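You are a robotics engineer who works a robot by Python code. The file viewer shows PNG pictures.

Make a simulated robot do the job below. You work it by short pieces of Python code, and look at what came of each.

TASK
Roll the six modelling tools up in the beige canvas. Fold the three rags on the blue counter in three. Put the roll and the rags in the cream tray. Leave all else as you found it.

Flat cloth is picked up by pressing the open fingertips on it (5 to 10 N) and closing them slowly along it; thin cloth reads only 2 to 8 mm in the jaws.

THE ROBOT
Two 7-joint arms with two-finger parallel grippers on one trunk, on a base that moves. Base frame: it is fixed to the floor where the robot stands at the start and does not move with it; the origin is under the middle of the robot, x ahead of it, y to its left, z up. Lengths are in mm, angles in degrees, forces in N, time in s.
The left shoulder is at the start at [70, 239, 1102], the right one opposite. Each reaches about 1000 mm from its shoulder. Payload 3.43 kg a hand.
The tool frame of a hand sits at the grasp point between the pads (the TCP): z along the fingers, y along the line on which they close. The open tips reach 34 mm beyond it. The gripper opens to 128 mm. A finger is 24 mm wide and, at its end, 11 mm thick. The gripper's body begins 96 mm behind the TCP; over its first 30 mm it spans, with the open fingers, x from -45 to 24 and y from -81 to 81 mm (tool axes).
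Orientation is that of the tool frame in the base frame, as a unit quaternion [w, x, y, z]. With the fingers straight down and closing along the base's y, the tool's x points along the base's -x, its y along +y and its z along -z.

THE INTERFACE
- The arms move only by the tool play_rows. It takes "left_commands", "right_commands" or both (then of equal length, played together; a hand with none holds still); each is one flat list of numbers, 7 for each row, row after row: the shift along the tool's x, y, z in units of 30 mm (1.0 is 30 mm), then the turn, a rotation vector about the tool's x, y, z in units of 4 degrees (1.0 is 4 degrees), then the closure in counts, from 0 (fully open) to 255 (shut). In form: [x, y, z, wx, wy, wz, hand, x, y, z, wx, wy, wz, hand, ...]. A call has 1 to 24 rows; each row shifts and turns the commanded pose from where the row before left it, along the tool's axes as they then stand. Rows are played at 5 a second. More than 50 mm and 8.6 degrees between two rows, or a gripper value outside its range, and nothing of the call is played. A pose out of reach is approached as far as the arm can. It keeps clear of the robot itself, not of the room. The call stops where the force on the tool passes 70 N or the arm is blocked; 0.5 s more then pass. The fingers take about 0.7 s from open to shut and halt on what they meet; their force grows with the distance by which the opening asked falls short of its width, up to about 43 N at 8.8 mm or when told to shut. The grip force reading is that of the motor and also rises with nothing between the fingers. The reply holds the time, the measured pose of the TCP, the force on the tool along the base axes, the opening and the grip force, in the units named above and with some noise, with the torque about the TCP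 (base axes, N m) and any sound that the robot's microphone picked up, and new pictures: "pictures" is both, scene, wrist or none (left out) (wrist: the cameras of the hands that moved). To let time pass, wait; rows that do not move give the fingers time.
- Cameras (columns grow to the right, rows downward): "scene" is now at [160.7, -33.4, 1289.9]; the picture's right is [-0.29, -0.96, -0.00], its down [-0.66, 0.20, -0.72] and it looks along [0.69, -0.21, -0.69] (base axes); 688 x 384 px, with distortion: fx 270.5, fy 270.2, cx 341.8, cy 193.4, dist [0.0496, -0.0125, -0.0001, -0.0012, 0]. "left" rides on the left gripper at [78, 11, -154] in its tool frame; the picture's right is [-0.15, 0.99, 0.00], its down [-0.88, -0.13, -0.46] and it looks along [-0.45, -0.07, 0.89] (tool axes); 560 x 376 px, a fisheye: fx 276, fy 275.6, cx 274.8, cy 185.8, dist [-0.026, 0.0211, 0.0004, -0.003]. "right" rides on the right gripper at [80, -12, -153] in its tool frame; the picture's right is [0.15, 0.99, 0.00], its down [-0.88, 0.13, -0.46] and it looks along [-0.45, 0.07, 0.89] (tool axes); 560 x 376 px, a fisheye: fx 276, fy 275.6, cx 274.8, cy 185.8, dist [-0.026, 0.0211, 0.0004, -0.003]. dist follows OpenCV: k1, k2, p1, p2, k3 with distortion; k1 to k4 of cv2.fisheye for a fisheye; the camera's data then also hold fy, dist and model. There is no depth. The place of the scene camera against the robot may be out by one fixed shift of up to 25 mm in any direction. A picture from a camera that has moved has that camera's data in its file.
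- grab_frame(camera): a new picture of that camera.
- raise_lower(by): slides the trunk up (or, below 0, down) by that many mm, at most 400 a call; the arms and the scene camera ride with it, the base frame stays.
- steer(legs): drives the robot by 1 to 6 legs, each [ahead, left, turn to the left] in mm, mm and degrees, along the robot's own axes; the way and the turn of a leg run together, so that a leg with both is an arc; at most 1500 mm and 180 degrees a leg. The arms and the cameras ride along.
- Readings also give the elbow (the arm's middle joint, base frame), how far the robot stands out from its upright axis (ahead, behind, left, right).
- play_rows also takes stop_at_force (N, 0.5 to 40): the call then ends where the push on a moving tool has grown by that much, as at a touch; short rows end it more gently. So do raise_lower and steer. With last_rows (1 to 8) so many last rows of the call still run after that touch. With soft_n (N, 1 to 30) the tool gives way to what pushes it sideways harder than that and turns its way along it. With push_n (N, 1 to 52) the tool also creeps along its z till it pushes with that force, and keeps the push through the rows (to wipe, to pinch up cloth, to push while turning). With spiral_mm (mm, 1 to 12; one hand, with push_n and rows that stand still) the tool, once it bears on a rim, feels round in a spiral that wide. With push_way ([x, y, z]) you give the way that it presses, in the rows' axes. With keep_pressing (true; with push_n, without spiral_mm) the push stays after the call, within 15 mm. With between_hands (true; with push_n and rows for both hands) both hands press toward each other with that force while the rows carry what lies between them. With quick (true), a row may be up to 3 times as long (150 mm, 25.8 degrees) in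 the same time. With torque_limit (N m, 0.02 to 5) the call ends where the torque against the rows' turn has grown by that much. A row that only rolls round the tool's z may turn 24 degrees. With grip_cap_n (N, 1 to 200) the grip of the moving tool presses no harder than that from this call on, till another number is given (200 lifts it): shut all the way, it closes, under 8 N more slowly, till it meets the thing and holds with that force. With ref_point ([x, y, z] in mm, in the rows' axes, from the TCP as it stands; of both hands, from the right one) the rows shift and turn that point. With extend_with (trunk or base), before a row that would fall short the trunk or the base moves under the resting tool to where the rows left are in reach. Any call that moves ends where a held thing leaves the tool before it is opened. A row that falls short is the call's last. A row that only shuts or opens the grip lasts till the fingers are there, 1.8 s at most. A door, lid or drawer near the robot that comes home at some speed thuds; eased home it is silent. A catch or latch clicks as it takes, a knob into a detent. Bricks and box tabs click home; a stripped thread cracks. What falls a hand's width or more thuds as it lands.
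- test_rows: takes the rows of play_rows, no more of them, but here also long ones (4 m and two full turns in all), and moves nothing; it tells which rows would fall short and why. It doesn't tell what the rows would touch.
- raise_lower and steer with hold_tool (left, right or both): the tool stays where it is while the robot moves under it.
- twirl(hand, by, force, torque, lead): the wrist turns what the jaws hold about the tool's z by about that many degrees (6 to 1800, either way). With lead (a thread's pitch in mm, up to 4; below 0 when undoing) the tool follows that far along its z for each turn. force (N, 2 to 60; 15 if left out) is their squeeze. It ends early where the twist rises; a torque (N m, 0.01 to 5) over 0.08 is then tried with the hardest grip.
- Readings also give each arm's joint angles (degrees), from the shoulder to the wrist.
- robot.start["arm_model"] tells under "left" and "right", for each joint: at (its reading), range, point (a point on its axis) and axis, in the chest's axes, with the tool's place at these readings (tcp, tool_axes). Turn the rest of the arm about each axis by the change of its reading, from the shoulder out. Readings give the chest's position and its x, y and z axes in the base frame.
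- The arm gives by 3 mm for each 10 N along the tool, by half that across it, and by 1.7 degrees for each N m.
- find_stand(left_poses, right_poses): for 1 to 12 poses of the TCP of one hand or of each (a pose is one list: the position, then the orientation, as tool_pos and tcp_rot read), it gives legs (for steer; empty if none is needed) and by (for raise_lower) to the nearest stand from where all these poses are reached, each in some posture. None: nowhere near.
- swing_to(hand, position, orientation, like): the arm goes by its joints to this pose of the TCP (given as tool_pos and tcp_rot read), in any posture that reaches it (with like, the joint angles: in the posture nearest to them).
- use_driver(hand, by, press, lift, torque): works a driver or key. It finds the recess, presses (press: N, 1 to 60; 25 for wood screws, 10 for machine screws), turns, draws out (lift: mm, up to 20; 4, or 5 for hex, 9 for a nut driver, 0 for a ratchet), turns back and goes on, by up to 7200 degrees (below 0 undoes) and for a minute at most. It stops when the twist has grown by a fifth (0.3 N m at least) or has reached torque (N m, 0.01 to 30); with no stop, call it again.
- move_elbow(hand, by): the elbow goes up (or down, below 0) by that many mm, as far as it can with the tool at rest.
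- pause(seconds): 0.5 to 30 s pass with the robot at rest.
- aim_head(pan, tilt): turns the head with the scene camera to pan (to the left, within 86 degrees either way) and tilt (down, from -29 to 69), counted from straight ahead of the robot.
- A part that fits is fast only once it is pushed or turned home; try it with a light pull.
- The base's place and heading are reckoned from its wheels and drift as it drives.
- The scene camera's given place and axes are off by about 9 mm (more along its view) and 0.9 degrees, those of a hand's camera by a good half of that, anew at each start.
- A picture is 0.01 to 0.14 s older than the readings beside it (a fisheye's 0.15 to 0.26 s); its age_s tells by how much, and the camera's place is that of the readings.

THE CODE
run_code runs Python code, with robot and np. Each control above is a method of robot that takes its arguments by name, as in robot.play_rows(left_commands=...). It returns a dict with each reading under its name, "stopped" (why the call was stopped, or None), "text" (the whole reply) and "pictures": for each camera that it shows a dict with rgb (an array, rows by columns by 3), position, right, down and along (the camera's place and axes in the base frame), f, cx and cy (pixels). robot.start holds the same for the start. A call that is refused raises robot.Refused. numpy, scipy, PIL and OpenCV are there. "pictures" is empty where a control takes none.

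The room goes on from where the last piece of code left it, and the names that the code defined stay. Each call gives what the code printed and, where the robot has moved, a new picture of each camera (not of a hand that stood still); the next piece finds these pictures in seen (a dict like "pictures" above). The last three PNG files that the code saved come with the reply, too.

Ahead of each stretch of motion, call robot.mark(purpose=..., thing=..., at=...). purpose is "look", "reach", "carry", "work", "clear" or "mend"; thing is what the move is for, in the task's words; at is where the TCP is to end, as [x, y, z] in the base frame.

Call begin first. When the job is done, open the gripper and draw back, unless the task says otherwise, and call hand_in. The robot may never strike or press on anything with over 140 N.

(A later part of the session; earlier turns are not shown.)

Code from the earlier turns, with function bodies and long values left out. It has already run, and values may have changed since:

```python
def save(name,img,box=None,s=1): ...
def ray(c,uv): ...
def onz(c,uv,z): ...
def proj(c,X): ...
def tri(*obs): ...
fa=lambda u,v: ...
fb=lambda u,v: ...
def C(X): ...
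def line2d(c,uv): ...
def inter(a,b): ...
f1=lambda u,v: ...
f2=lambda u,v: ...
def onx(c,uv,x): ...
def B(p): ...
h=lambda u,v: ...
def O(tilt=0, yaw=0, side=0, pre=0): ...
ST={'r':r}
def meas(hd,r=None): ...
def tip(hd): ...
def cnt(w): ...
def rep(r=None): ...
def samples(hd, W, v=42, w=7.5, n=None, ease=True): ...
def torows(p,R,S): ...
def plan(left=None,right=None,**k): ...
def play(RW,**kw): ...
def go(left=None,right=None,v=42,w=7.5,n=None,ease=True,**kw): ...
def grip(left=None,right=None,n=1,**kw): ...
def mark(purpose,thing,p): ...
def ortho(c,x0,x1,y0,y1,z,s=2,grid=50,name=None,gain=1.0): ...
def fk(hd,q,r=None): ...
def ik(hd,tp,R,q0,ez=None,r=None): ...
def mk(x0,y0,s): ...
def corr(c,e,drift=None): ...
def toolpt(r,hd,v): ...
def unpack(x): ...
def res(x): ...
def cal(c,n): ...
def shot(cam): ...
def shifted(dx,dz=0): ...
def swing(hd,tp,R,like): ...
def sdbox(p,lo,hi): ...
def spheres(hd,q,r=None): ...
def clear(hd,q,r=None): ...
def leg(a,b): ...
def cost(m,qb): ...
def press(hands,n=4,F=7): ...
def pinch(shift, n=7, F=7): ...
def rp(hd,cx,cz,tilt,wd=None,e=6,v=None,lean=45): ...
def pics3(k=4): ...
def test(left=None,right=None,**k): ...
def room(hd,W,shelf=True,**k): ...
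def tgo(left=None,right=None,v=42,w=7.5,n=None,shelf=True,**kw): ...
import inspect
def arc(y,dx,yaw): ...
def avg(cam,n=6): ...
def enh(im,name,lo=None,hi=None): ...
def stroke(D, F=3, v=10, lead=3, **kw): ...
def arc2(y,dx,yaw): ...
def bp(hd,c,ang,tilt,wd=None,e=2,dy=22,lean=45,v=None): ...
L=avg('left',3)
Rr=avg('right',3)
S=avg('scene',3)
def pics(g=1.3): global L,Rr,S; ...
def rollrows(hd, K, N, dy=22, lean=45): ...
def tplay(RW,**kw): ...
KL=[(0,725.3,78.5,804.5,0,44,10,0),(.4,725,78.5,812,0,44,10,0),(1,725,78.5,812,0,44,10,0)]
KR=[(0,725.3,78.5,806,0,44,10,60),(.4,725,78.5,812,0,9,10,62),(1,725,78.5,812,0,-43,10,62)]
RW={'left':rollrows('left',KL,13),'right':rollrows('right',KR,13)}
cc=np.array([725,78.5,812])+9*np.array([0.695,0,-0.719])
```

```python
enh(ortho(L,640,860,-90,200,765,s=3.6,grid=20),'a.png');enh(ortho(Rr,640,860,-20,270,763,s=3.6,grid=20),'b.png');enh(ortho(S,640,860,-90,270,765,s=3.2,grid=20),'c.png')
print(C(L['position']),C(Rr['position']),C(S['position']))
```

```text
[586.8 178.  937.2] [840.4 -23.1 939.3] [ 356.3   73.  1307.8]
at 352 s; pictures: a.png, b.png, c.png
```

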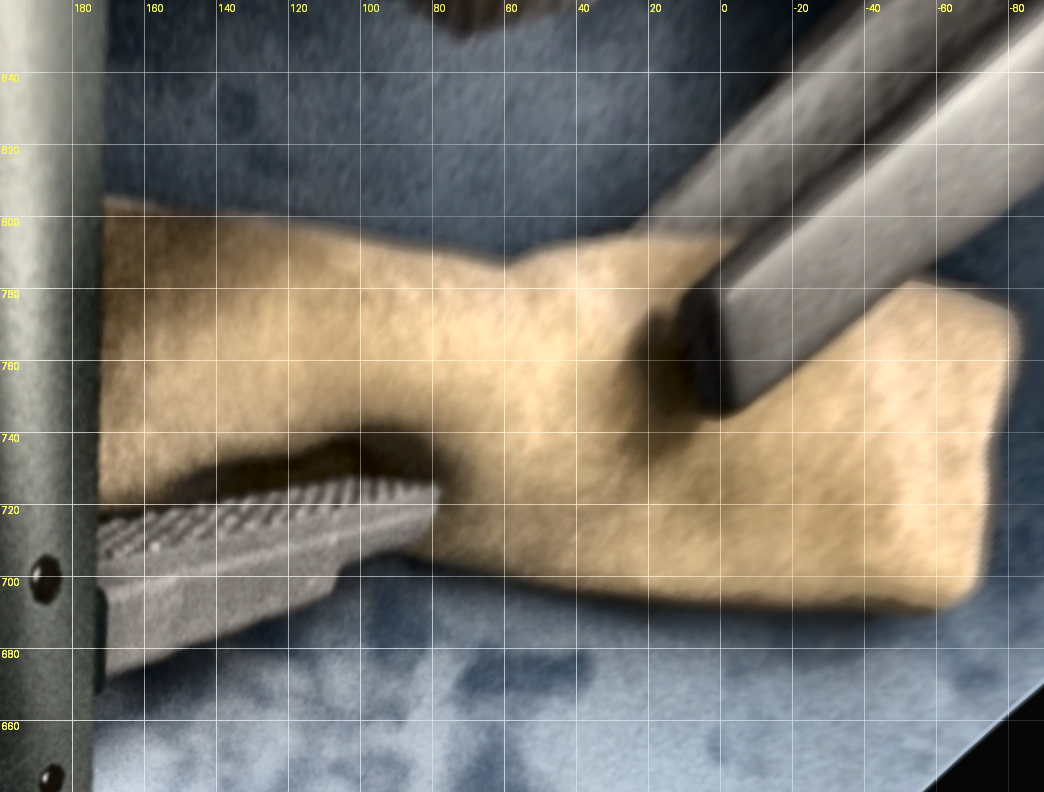

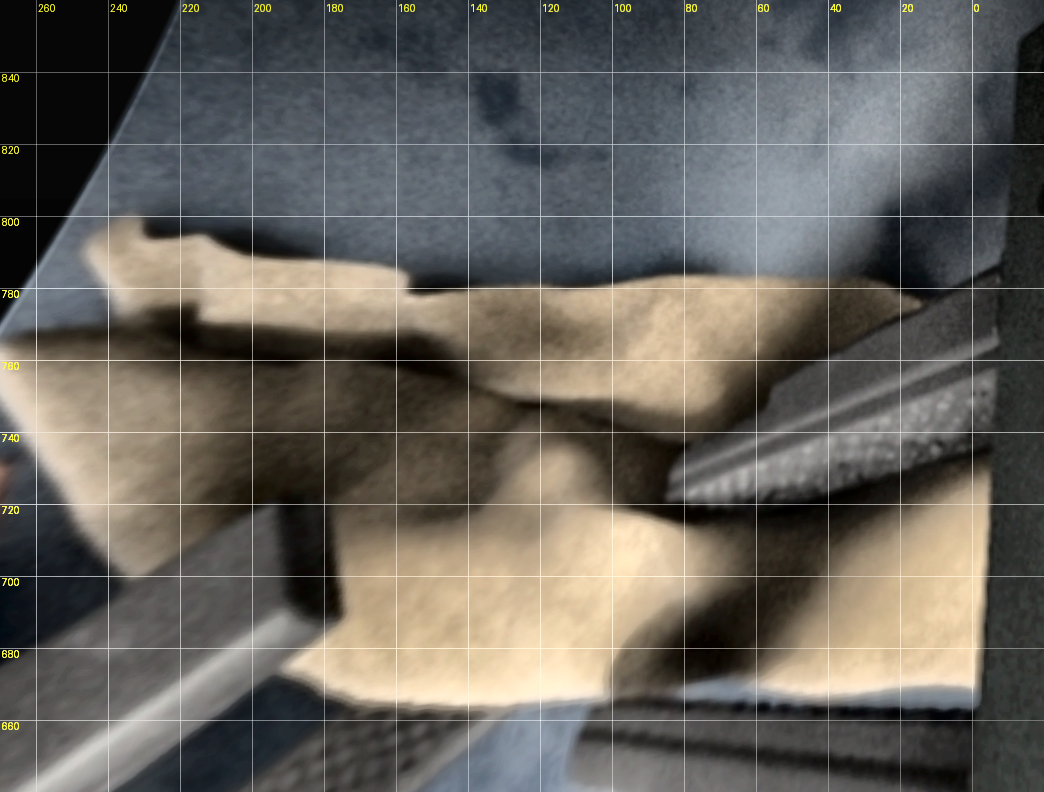

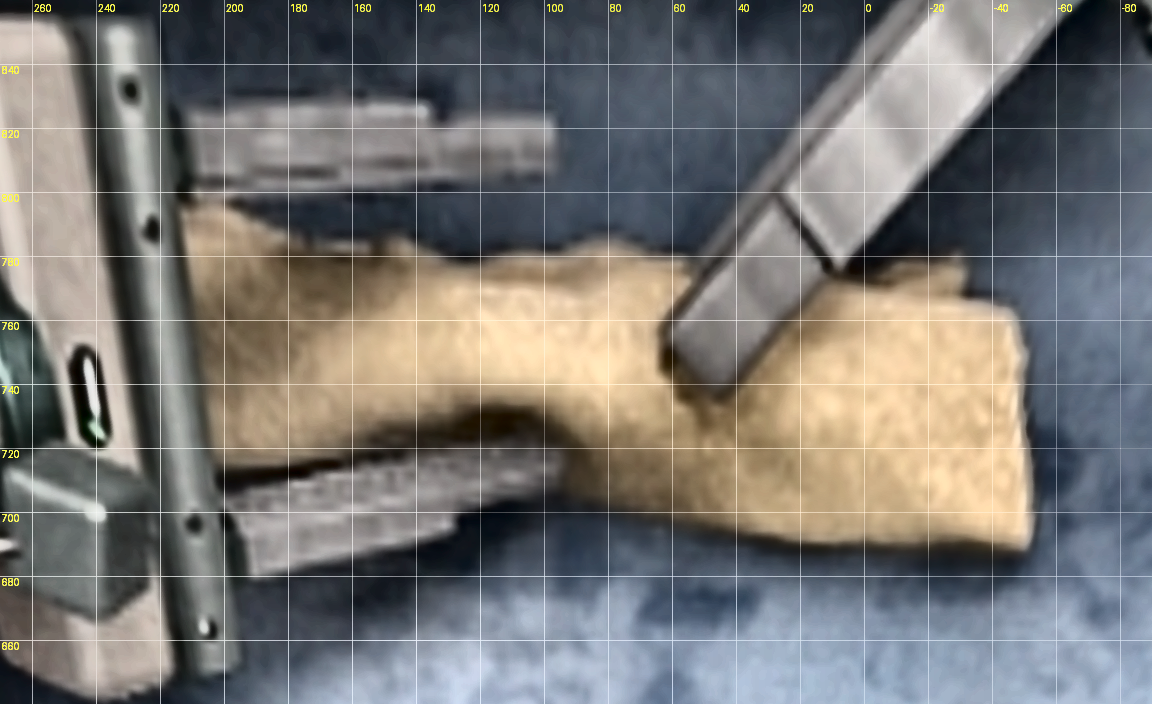

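```python
mark('mend','beige canvas',(726,100,772))
KL=[(0,732,78.7,805.6,0,44,0,62),(.5,724,78.5,794,1,22,0,74),(1,725,78.5,771.5,3,0,0,74)]
KR=[(0,724.5,79.4,798.2,0,-43,0,40),(.18,724.5,79,798,0,-38,0,60),(.55,724,78.5,791,1,-20,0,74),(1,725,78.5,771.5,3,0,0,74)]
RW={'left':rollrows('left',KL,9),'right':rollrows('right',KR,9)}
tplay(RW,grip_cap_n=6); rep(); pics()
```

```text
left room [ 33. 144.  25.]
right room [18. 44. 18.]
t 354.6 stopped: None
  left tip [726.  100.  771.6] z [-0.04 -0.7  -0.71] y [-1.    0.05 -0.  ] F [-0.3  2.9  0.2] open 72.2 gf 0.1 elb [557. 579. 985.] q [69, 42, -82, 108, -80, 50, -39]
  right tip [723.9  56.  771.7] z [ 0.04  0.71 -0.71] y [ 1.   -0.05  0.  ] F [0.1 1.3 0.5] open 75.3 gf 0.1 elb [ 566. -435. 1024.] q [77, 43, -95, 112, -85, 39, -28]
  >> ["left joints allow a turn about the tool's z of: [130.0, -280.0]", "right joints allow a turn about the tool's z of: [290.0, -140.0]"]
at 355 s; pictures: scene, right, left, a.png, b.png, c.png
```

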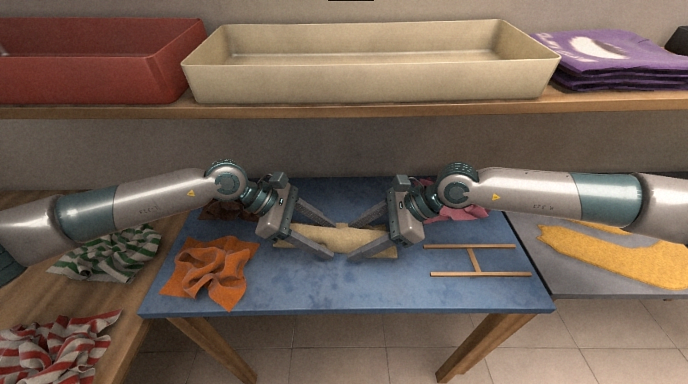

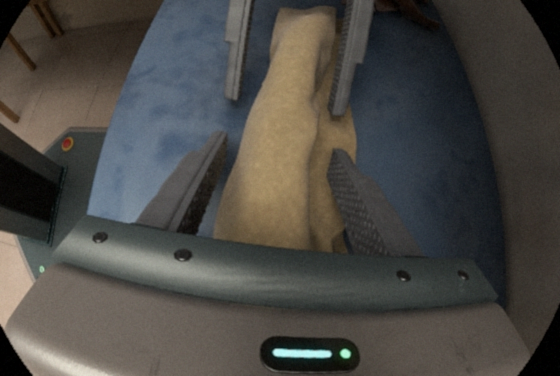

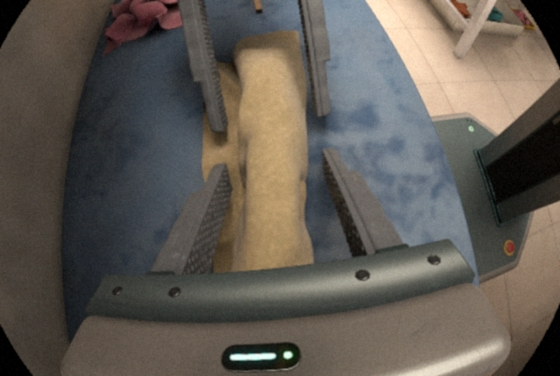

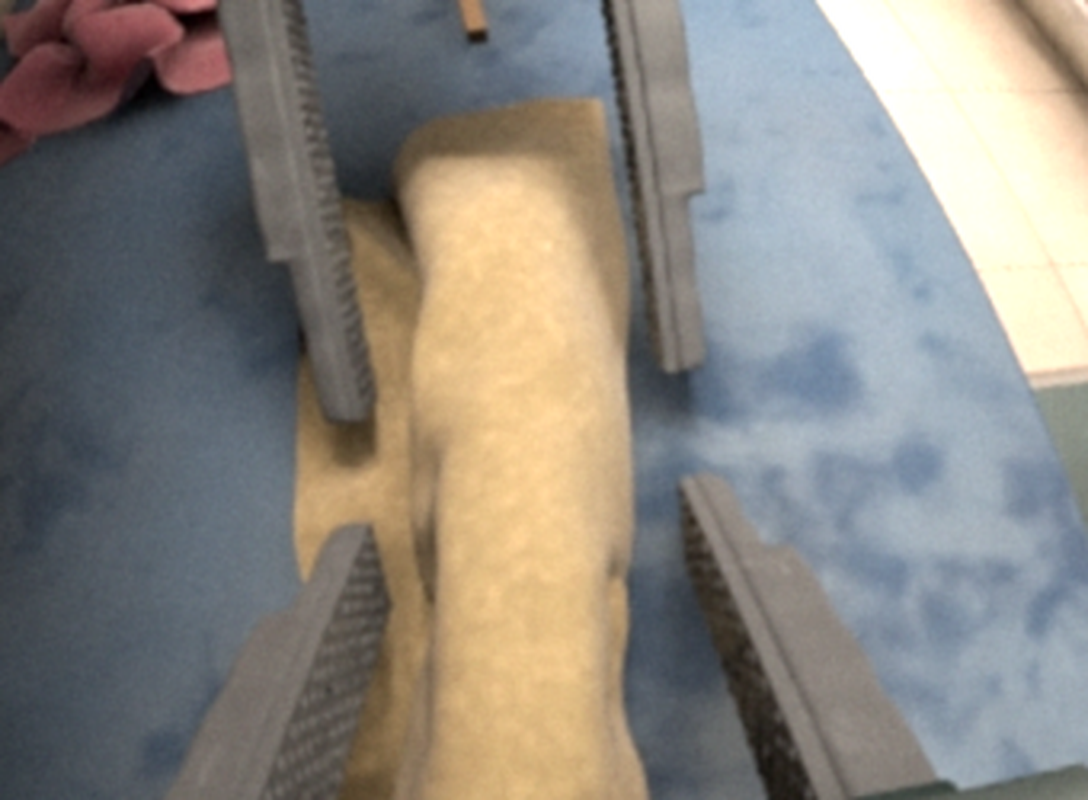

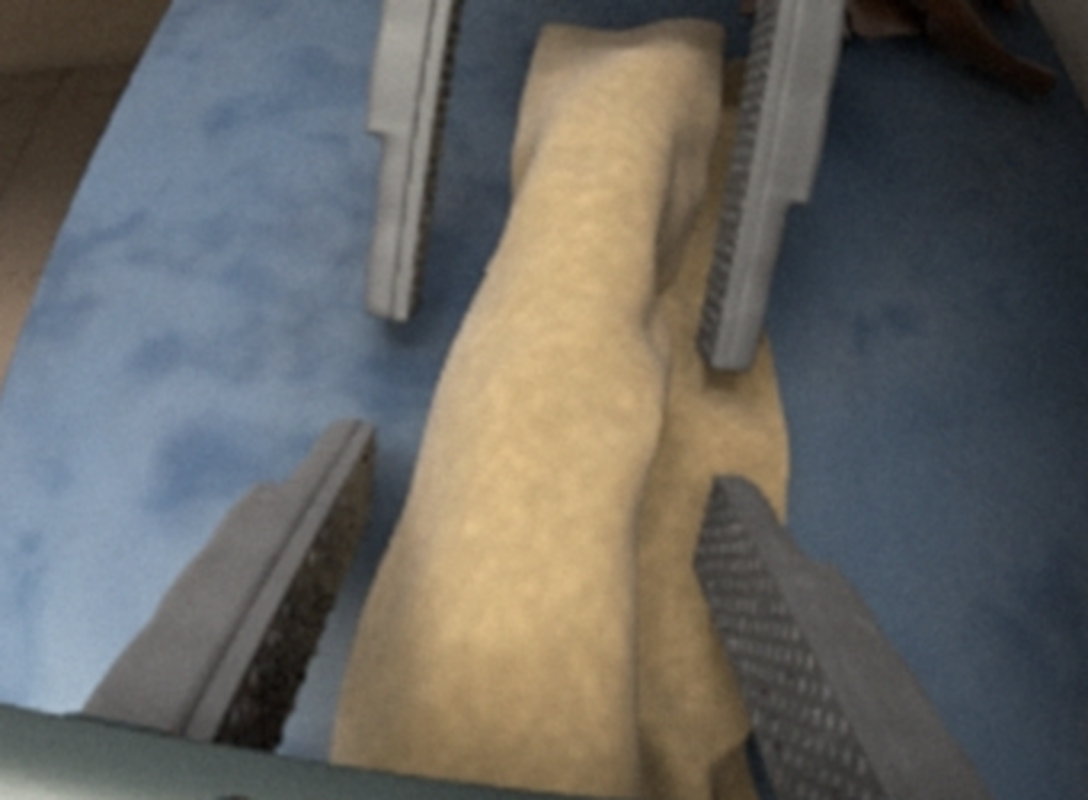

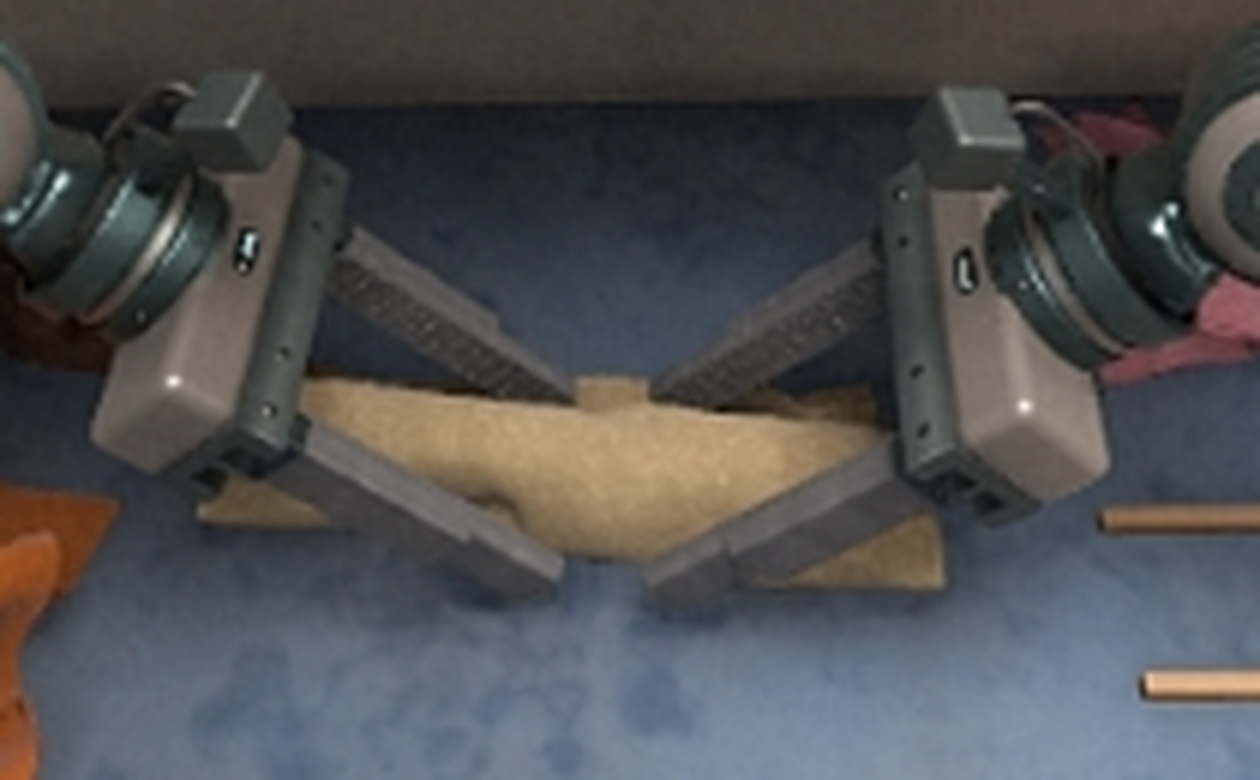

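```python
mark('work','beige canvas',tip('left'))
grip(left=0,right=0,n=3,grip_cap_n=6); rep()
grip(left=0,right=0,n=2); rep(); pics()
```

```text
t 359.1 stopped: None
  left tip [725.8 100.5 771.6] z [-0.04 -0.71 -0.71] y [-1.    0.06  0.  ] F [-0.7  2.3  0.1] open 24.2 gf 4.9 elb [557. 579. 984.] q [69, 42, -82, 107, -80, 50, -40]
  right tip [723.5  55.9 771.2] z [ 0.04  0.71 -0.7 ] y [ 1.   -0.05  0.  ] F [0.8 0.8 1.1] open 23.4 gf 6.1 elb [ 565. -436. 1023.] q [77, 43, -94, 112, -85, 39, -28]
  >> ["left joints allow a turn about the tool's z of: [130.0, -280.0]", "right joints allow a turn about the tool's z of: [290.0, -140.0]"]
t 359.7 stopped: None
  left tip [725.9 100.3 771.7] z [-0.04 -0.71 -0.71] y [-1.    0.06  0.  ] F [0.3 2.3 0.1] open 24.2 gf 4.4 elb [557. 579. 984.] q [69, 42, -82, 107, -80, 50, -40]
  right tip [723.5  55.8 771.2] z [ 0.04  0.71 -0.7 ] y [ 1.   -0.05  0.  ] F [0.9 1.4 0.6] open 23.4 gf 6.2 elb [ 565. -436. 1023.] q [77, 43, -94, 112, -85, 39, -28]
  >> ["left joints allow a turn about the tool's z of: [130.0, -280.0]", "right joints allow a turn about the tool's z of: [290.0, -140.0]"]
at 361 s; pictures: scene, right, left, a.png, b.png, c.png
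```

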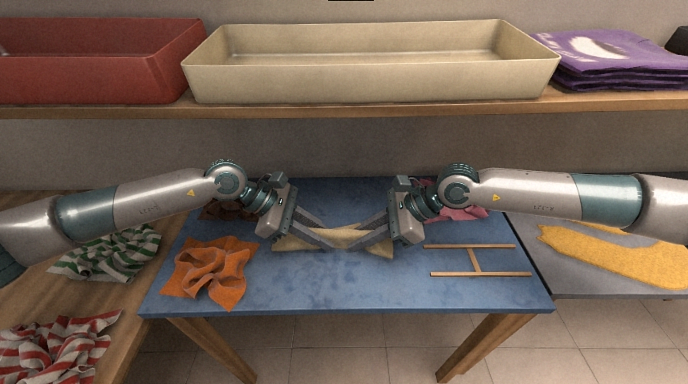

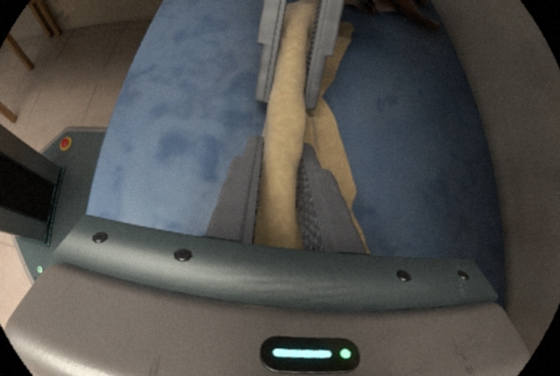

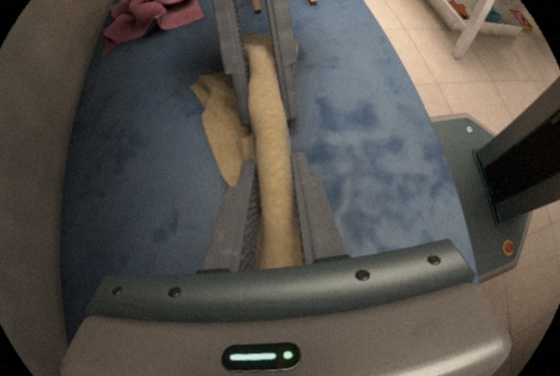

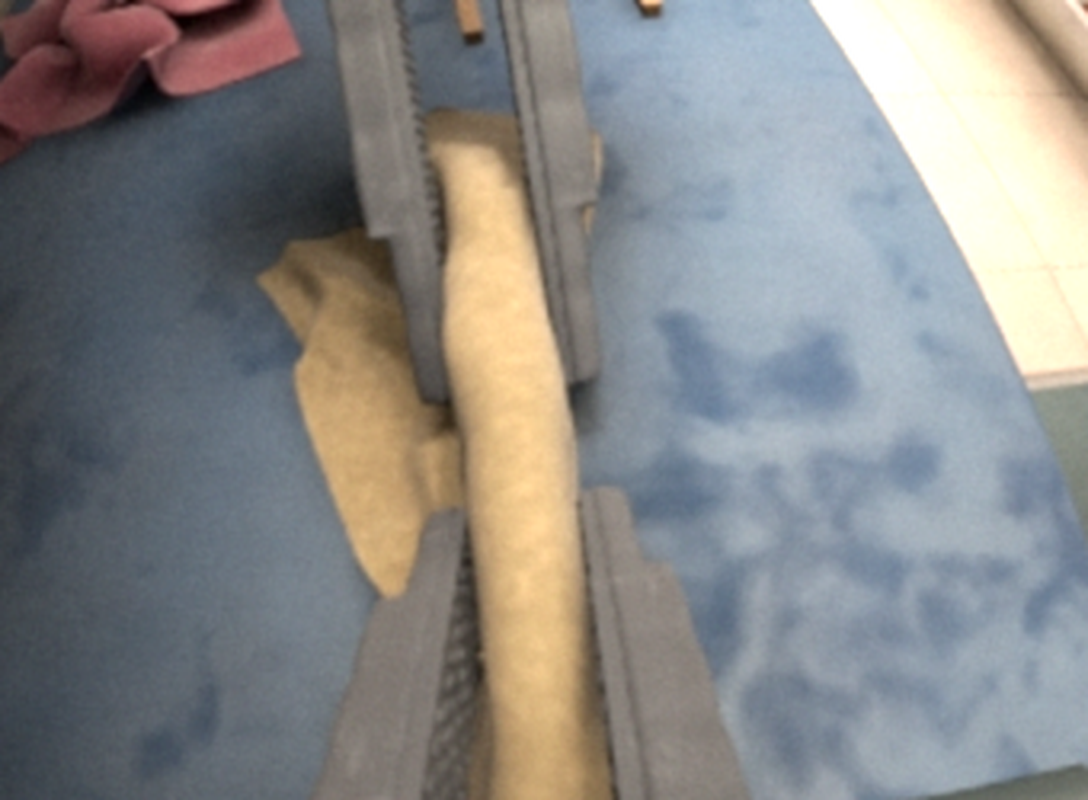

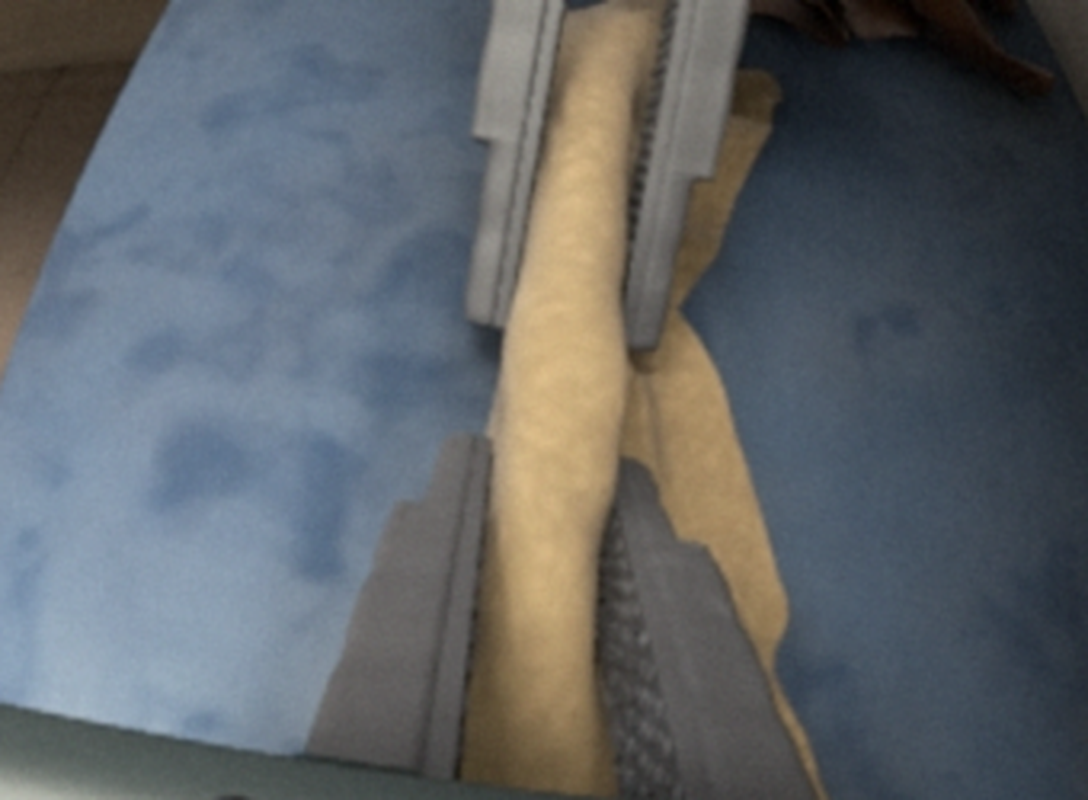

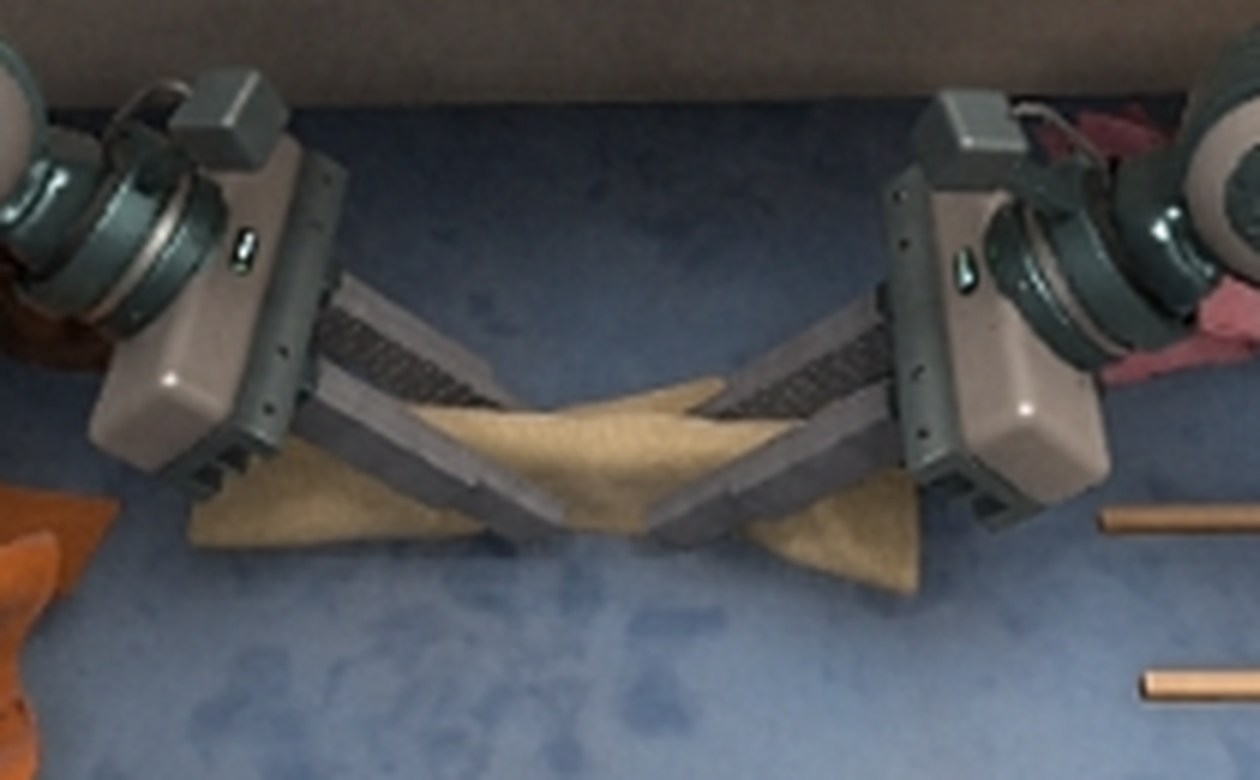

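```python
K=[(0,725,78.3,771.5,3,0,0,0),(.17,722,78.3,799,2,14,0,0),(.4,738,78.3,824,0,36,0,0),(.6,790,78.3,812,0,46,0,0),(.82,850,78.3,793,0,46,0,0),(1,888,78.3,788.5,0,46,0,0)]
src=inspect.getsource(rollrows).replace('[975,1500,772]','[975,1500,766]'); exec(src)
RW={hd:rollrows(hd,K,17) for hd in ('left','right')}
mark('work','beige canvas',(888,100,788))
tplay(RW); rep(); pics(1.8)
```

```text
left room [31. 59.  6.]
right room [41. 59.  6.]
t 364.7 stopped: None
  left tip [888.8 100.4 788.9] z [ 0.51 -0.7  -0.49] y [-0.69  0.   -0.72] F [-1.1  2.3 -0.8] open 23.8 gf 3.6 elb [565. 570. 983.] q [70, 41, -89, 102, -126, 22, -35]
  right tip [888.6  57.1 788.7] z [ 0.51  0.7  -0.5 ] y [0.7  0.   0.71] F [1.4 2.1 1.2] open 23.0 gf 5.8 elb [ 581. -413. 1016.] q [77, 40, -99, 102, -134, 18, -21]
  >> ["left joints allow a turn about the tool's z of: [180.0, -270.0]", "right joints allow a turn about the tool's z of: [270.0, -190.0]"]
at 365 s; pictures: scene, right, left, a.png, b.png, c.png
```

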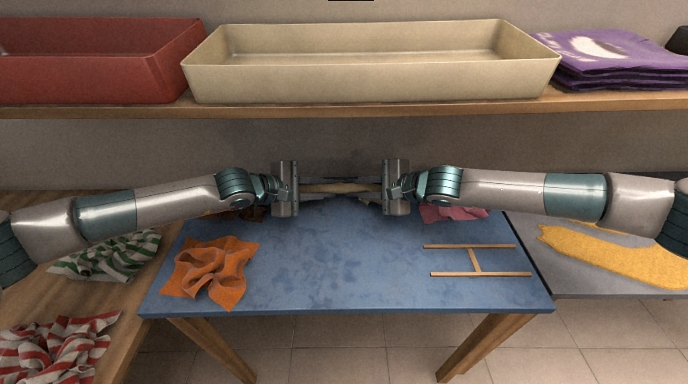

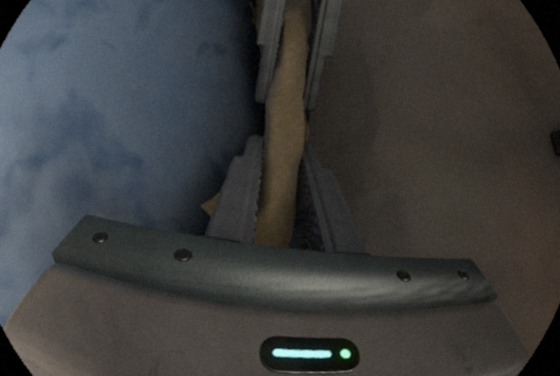

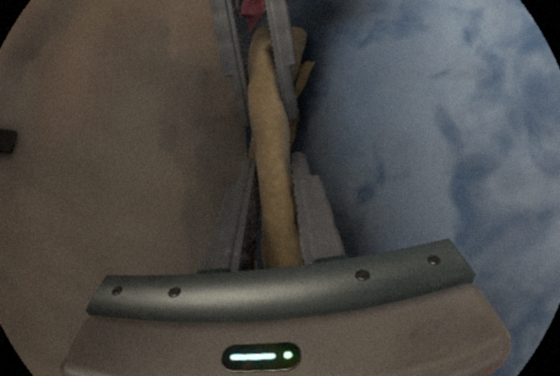

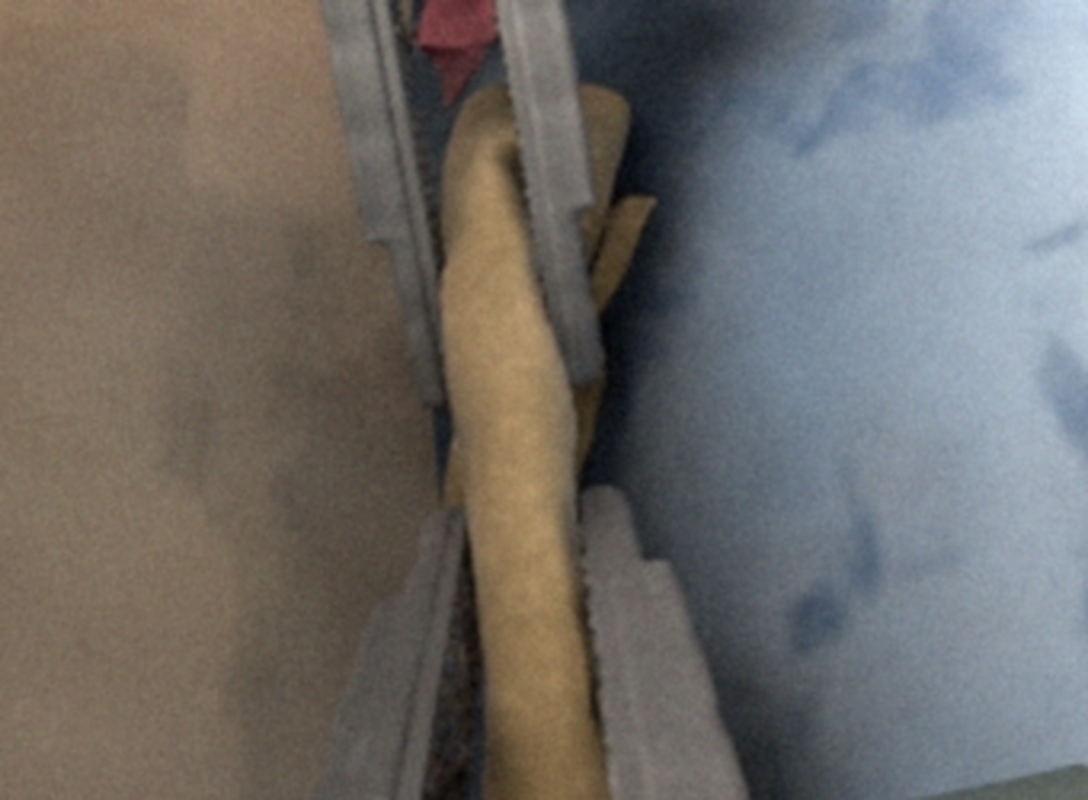

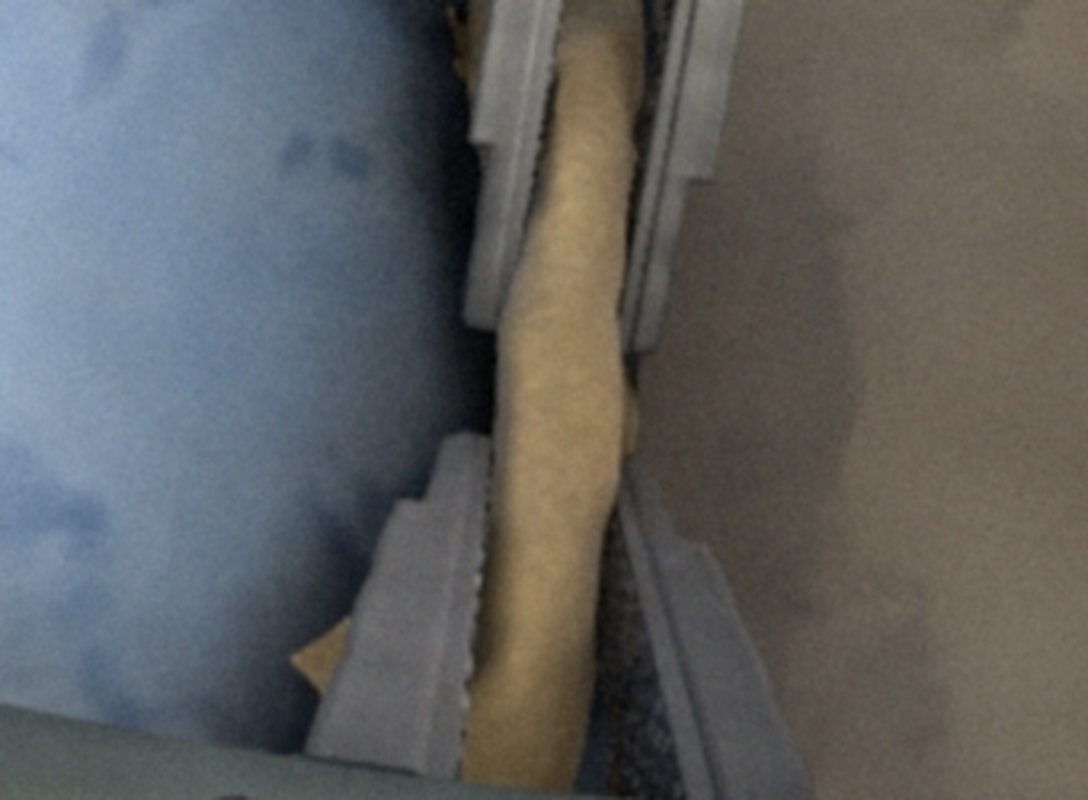

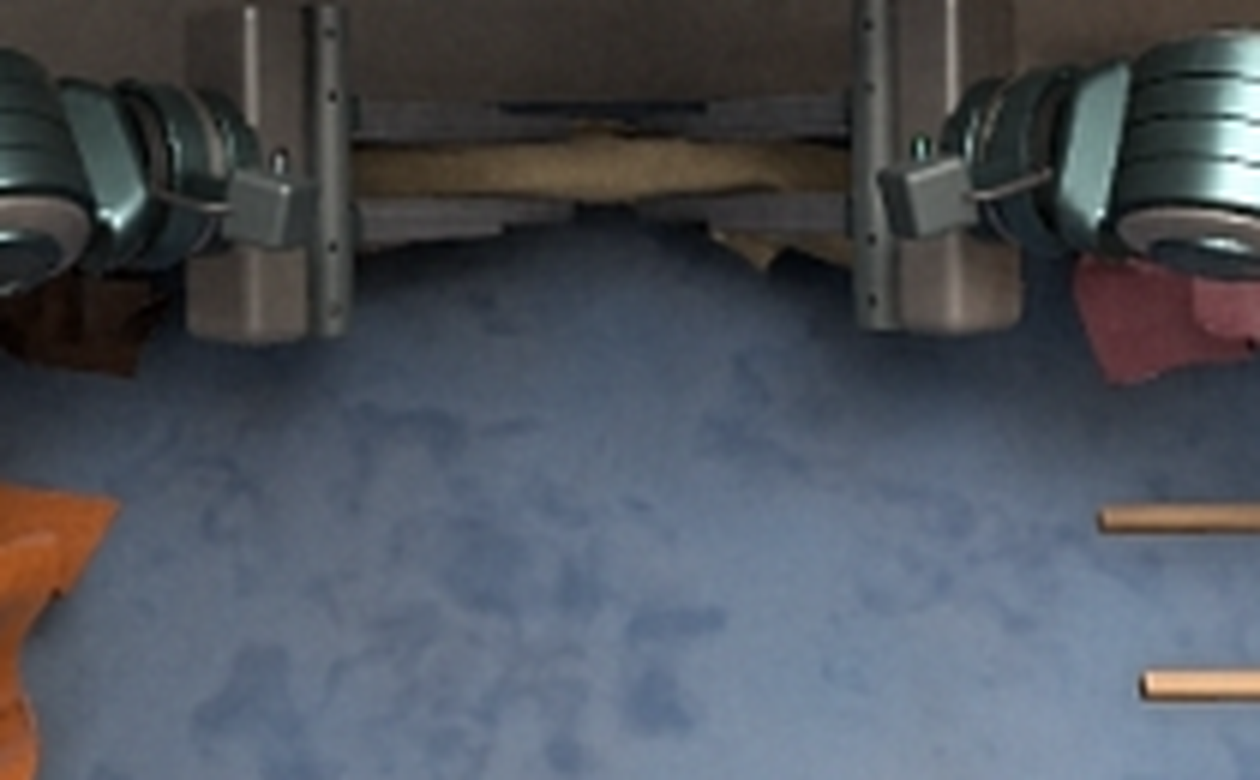

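```python
K=[(0,888.7,78.7,788.8,0,46,0,24),(.12,890,78.7,792.5,0,46,0,36),(.25,889,78.7,792.8,0,46,0,38),(.5,866,78.7,793,0,46,0,38),(.75,832,78.7,796,0,45,0,40),(1,790,78.7,820,0,38,0,40)]
RW={hd:rollrows(hd,K,13) for hd in ('left','right')}
mark('clear','the roll',(790,100,820))
tplay(RW,grip_cap_n=200); rep()
L=avg('left',3);Rr=avg('right',3);S=avg('scene',3)
enh(ortho(L,760,960,-90,270,775,s=3.2,grid=20),'a.png');enh(ortho(Rr,760,960,-90,270,775,s=3.2,grid=20),'b.png');enh(ortho(S,740,960,-90,270,775,s=3.2,grid=20),'c.png')
```

```text
left room [60. 57.  8.]
right room [60. 57.  8.]
t 368.0 stopped: None
  left tip [789.8 100.9 820. ] z [ 0.44 -0.71 -0.56] y [-0.79  0.   -0.62] F [0.7 1.7 0.3] open 40.6 gf 0.0 elb [536. 604. 987.] q [69, 47, -84, 120, -128, 35, -23]
  right tip [789.3  56.7 819.3] z [ 0.44  0.7  -0.56] y [0.79 0.   0.62] F [1.3 0.9 0.6] open 39.4 gf 0.1 elb [ 554. -448. 1022.] q [76, 46, -94, 120, -134, 31, -13]
  >> ["left joints allow a turn about the tool's z of: [200.0, -250.0]", "right joints allow a turn about the tool's z of: [250.0, -200.0]"]
at 368 s; pictures: scene, right, left, a.png, b.png, c.png
```

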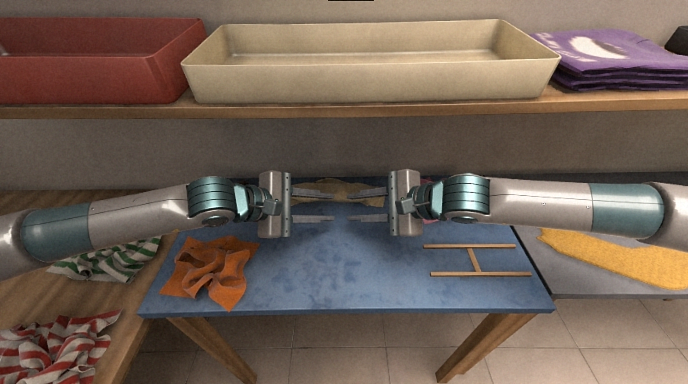

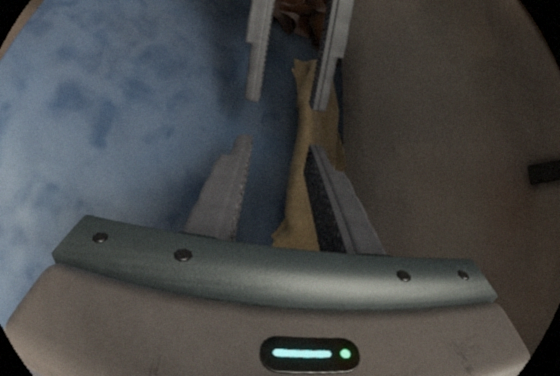

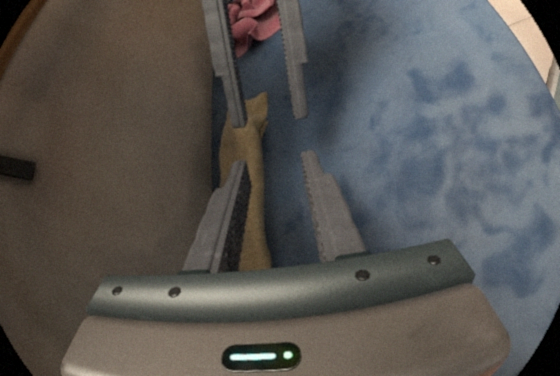

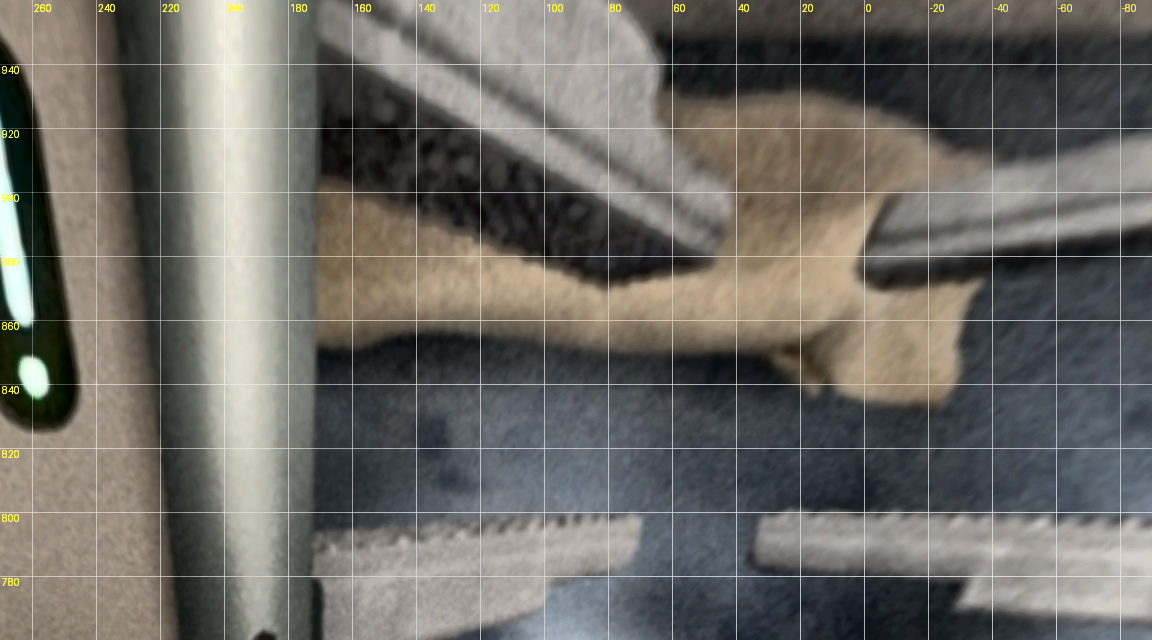

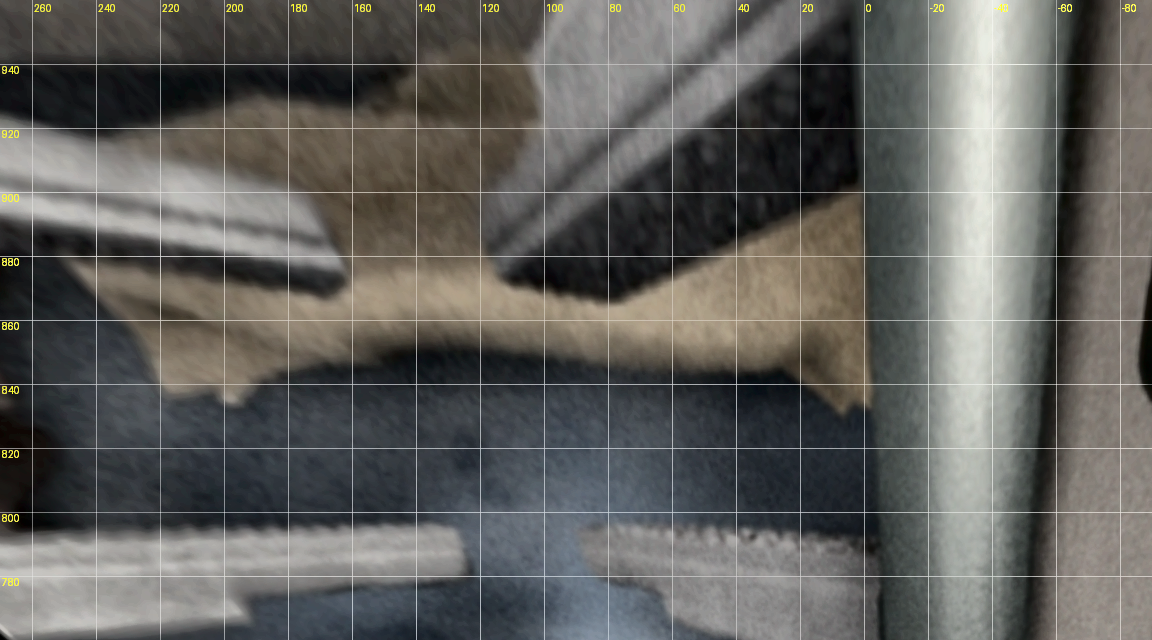

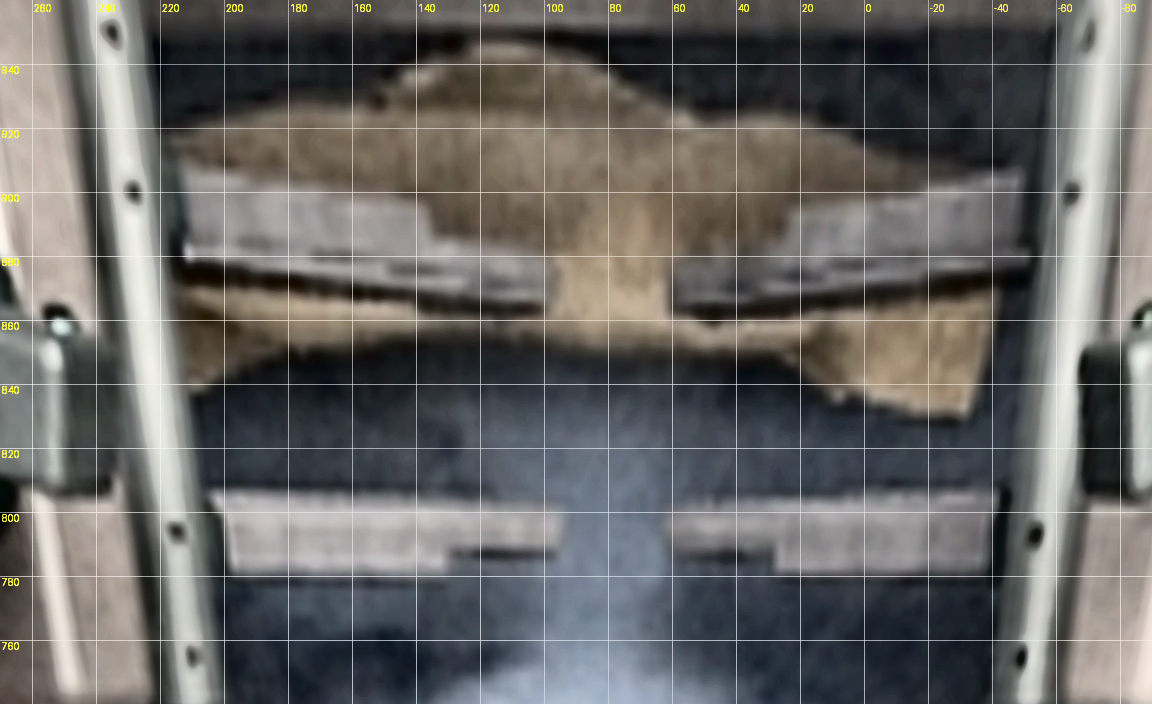

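```python
BX=[([-12,-40,-96],[12,40,34]),([-45,-81,-156],[24,81,-96]),([60,-35,-180],[103,35,-135]),([-90,-22,-170],[-45,22,-125]),([-50,-50,-290],[50,50,-156])]
def bpts(lo,hi,k=5): return np.array(np.meshgrid(*[np.linspace(a,b,k) for a,b in zip(lo,hi)])).reshape(3,-1).T
BP=np.concatenate([bpts(*b) for b in BX[1:]])
def gap(WL,WR,**k):
    Ws={'left':WL,'right':WR}; S_={hd:(samples(hd,W,**k) if W else None) for hd,W in Ws.items()}
    N=max(len(s) for s in S_.values() if s); k['n']=N
    S_={hd:(samples(hd,W,**k) if W else [(*meas(hd),0)]*N) for hd,W in Ws.items()}; m=1e9
    for (p,R,_),(q,Q,_) in zip(S_['left'],S_['right']):
        P_=Q.inv().apply(p+R.apply(BP)-q); m=min(m,min(sdbox(P_,*b).min() for b in BX[1:]))
    return round(m)
WL=[((765,250,850),O(32,115,pre=-30),36),((745,440,850),O(27,165,pre=-5),36),((745,478,835),O(25,180),36)]
WR=[((760,110,845),O(32,-112,pre=-32),36),((738,235,835),O(27,-162,pre=-7),36),((736,288,812),O(25,-180),36)]
print(room('left',WL),room('right',WR),gap(WL,WR))
assert gap(WL,WR)>5
mark('reach','orange rag',(736,288,812))
tgo(WL,WR); rep()
L=avg('left',3);Rr=avg('right',3);S=avg('scene',3)
enh(ortho(L,560,830,230,490,765,s=3.6,grid=20),'a.png');enh(ortho(Rr,560,830,230,490,765,s=3.6,grid=20),'b.png');save('c.png',np.clip(Rr['rgb']*1.8,0,255).astype(np.uint8),None,2)
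```

```text
[ 20. 154.  52.] [ 32. 156.  52.] 28
t 372.3 stopped: None
  left tip [743.7 477.4 833.9] z [ 0.42  0.   -0.91] y [ 0. -1.  0.] F [-0.7  2.  -0.2] open 37.4 gf 0.2 elb [ 389.  713. 1050.] q [66, 73, -65, 125, -114, 80, 52]
  right tip [735.7 287.2 813.1] z [ 0.42  0.01 -0.91] y [ 0.01 -1.   -0.  ] F [-0.2  0.3  0.8] open 36.3 gf 0.1 elb [ 649.  -52. 1032.] q [80, -11, -86, 91, -125, 99, 97]
  >> ["left joints allow a turn about the tool's z of: [220.0, -120.0]", "right joints allow a turn about the tool's z of: [90.0, -280.0]"]
at 372 s; pictures: scene, right, left, a.png, b.png, c.png
```

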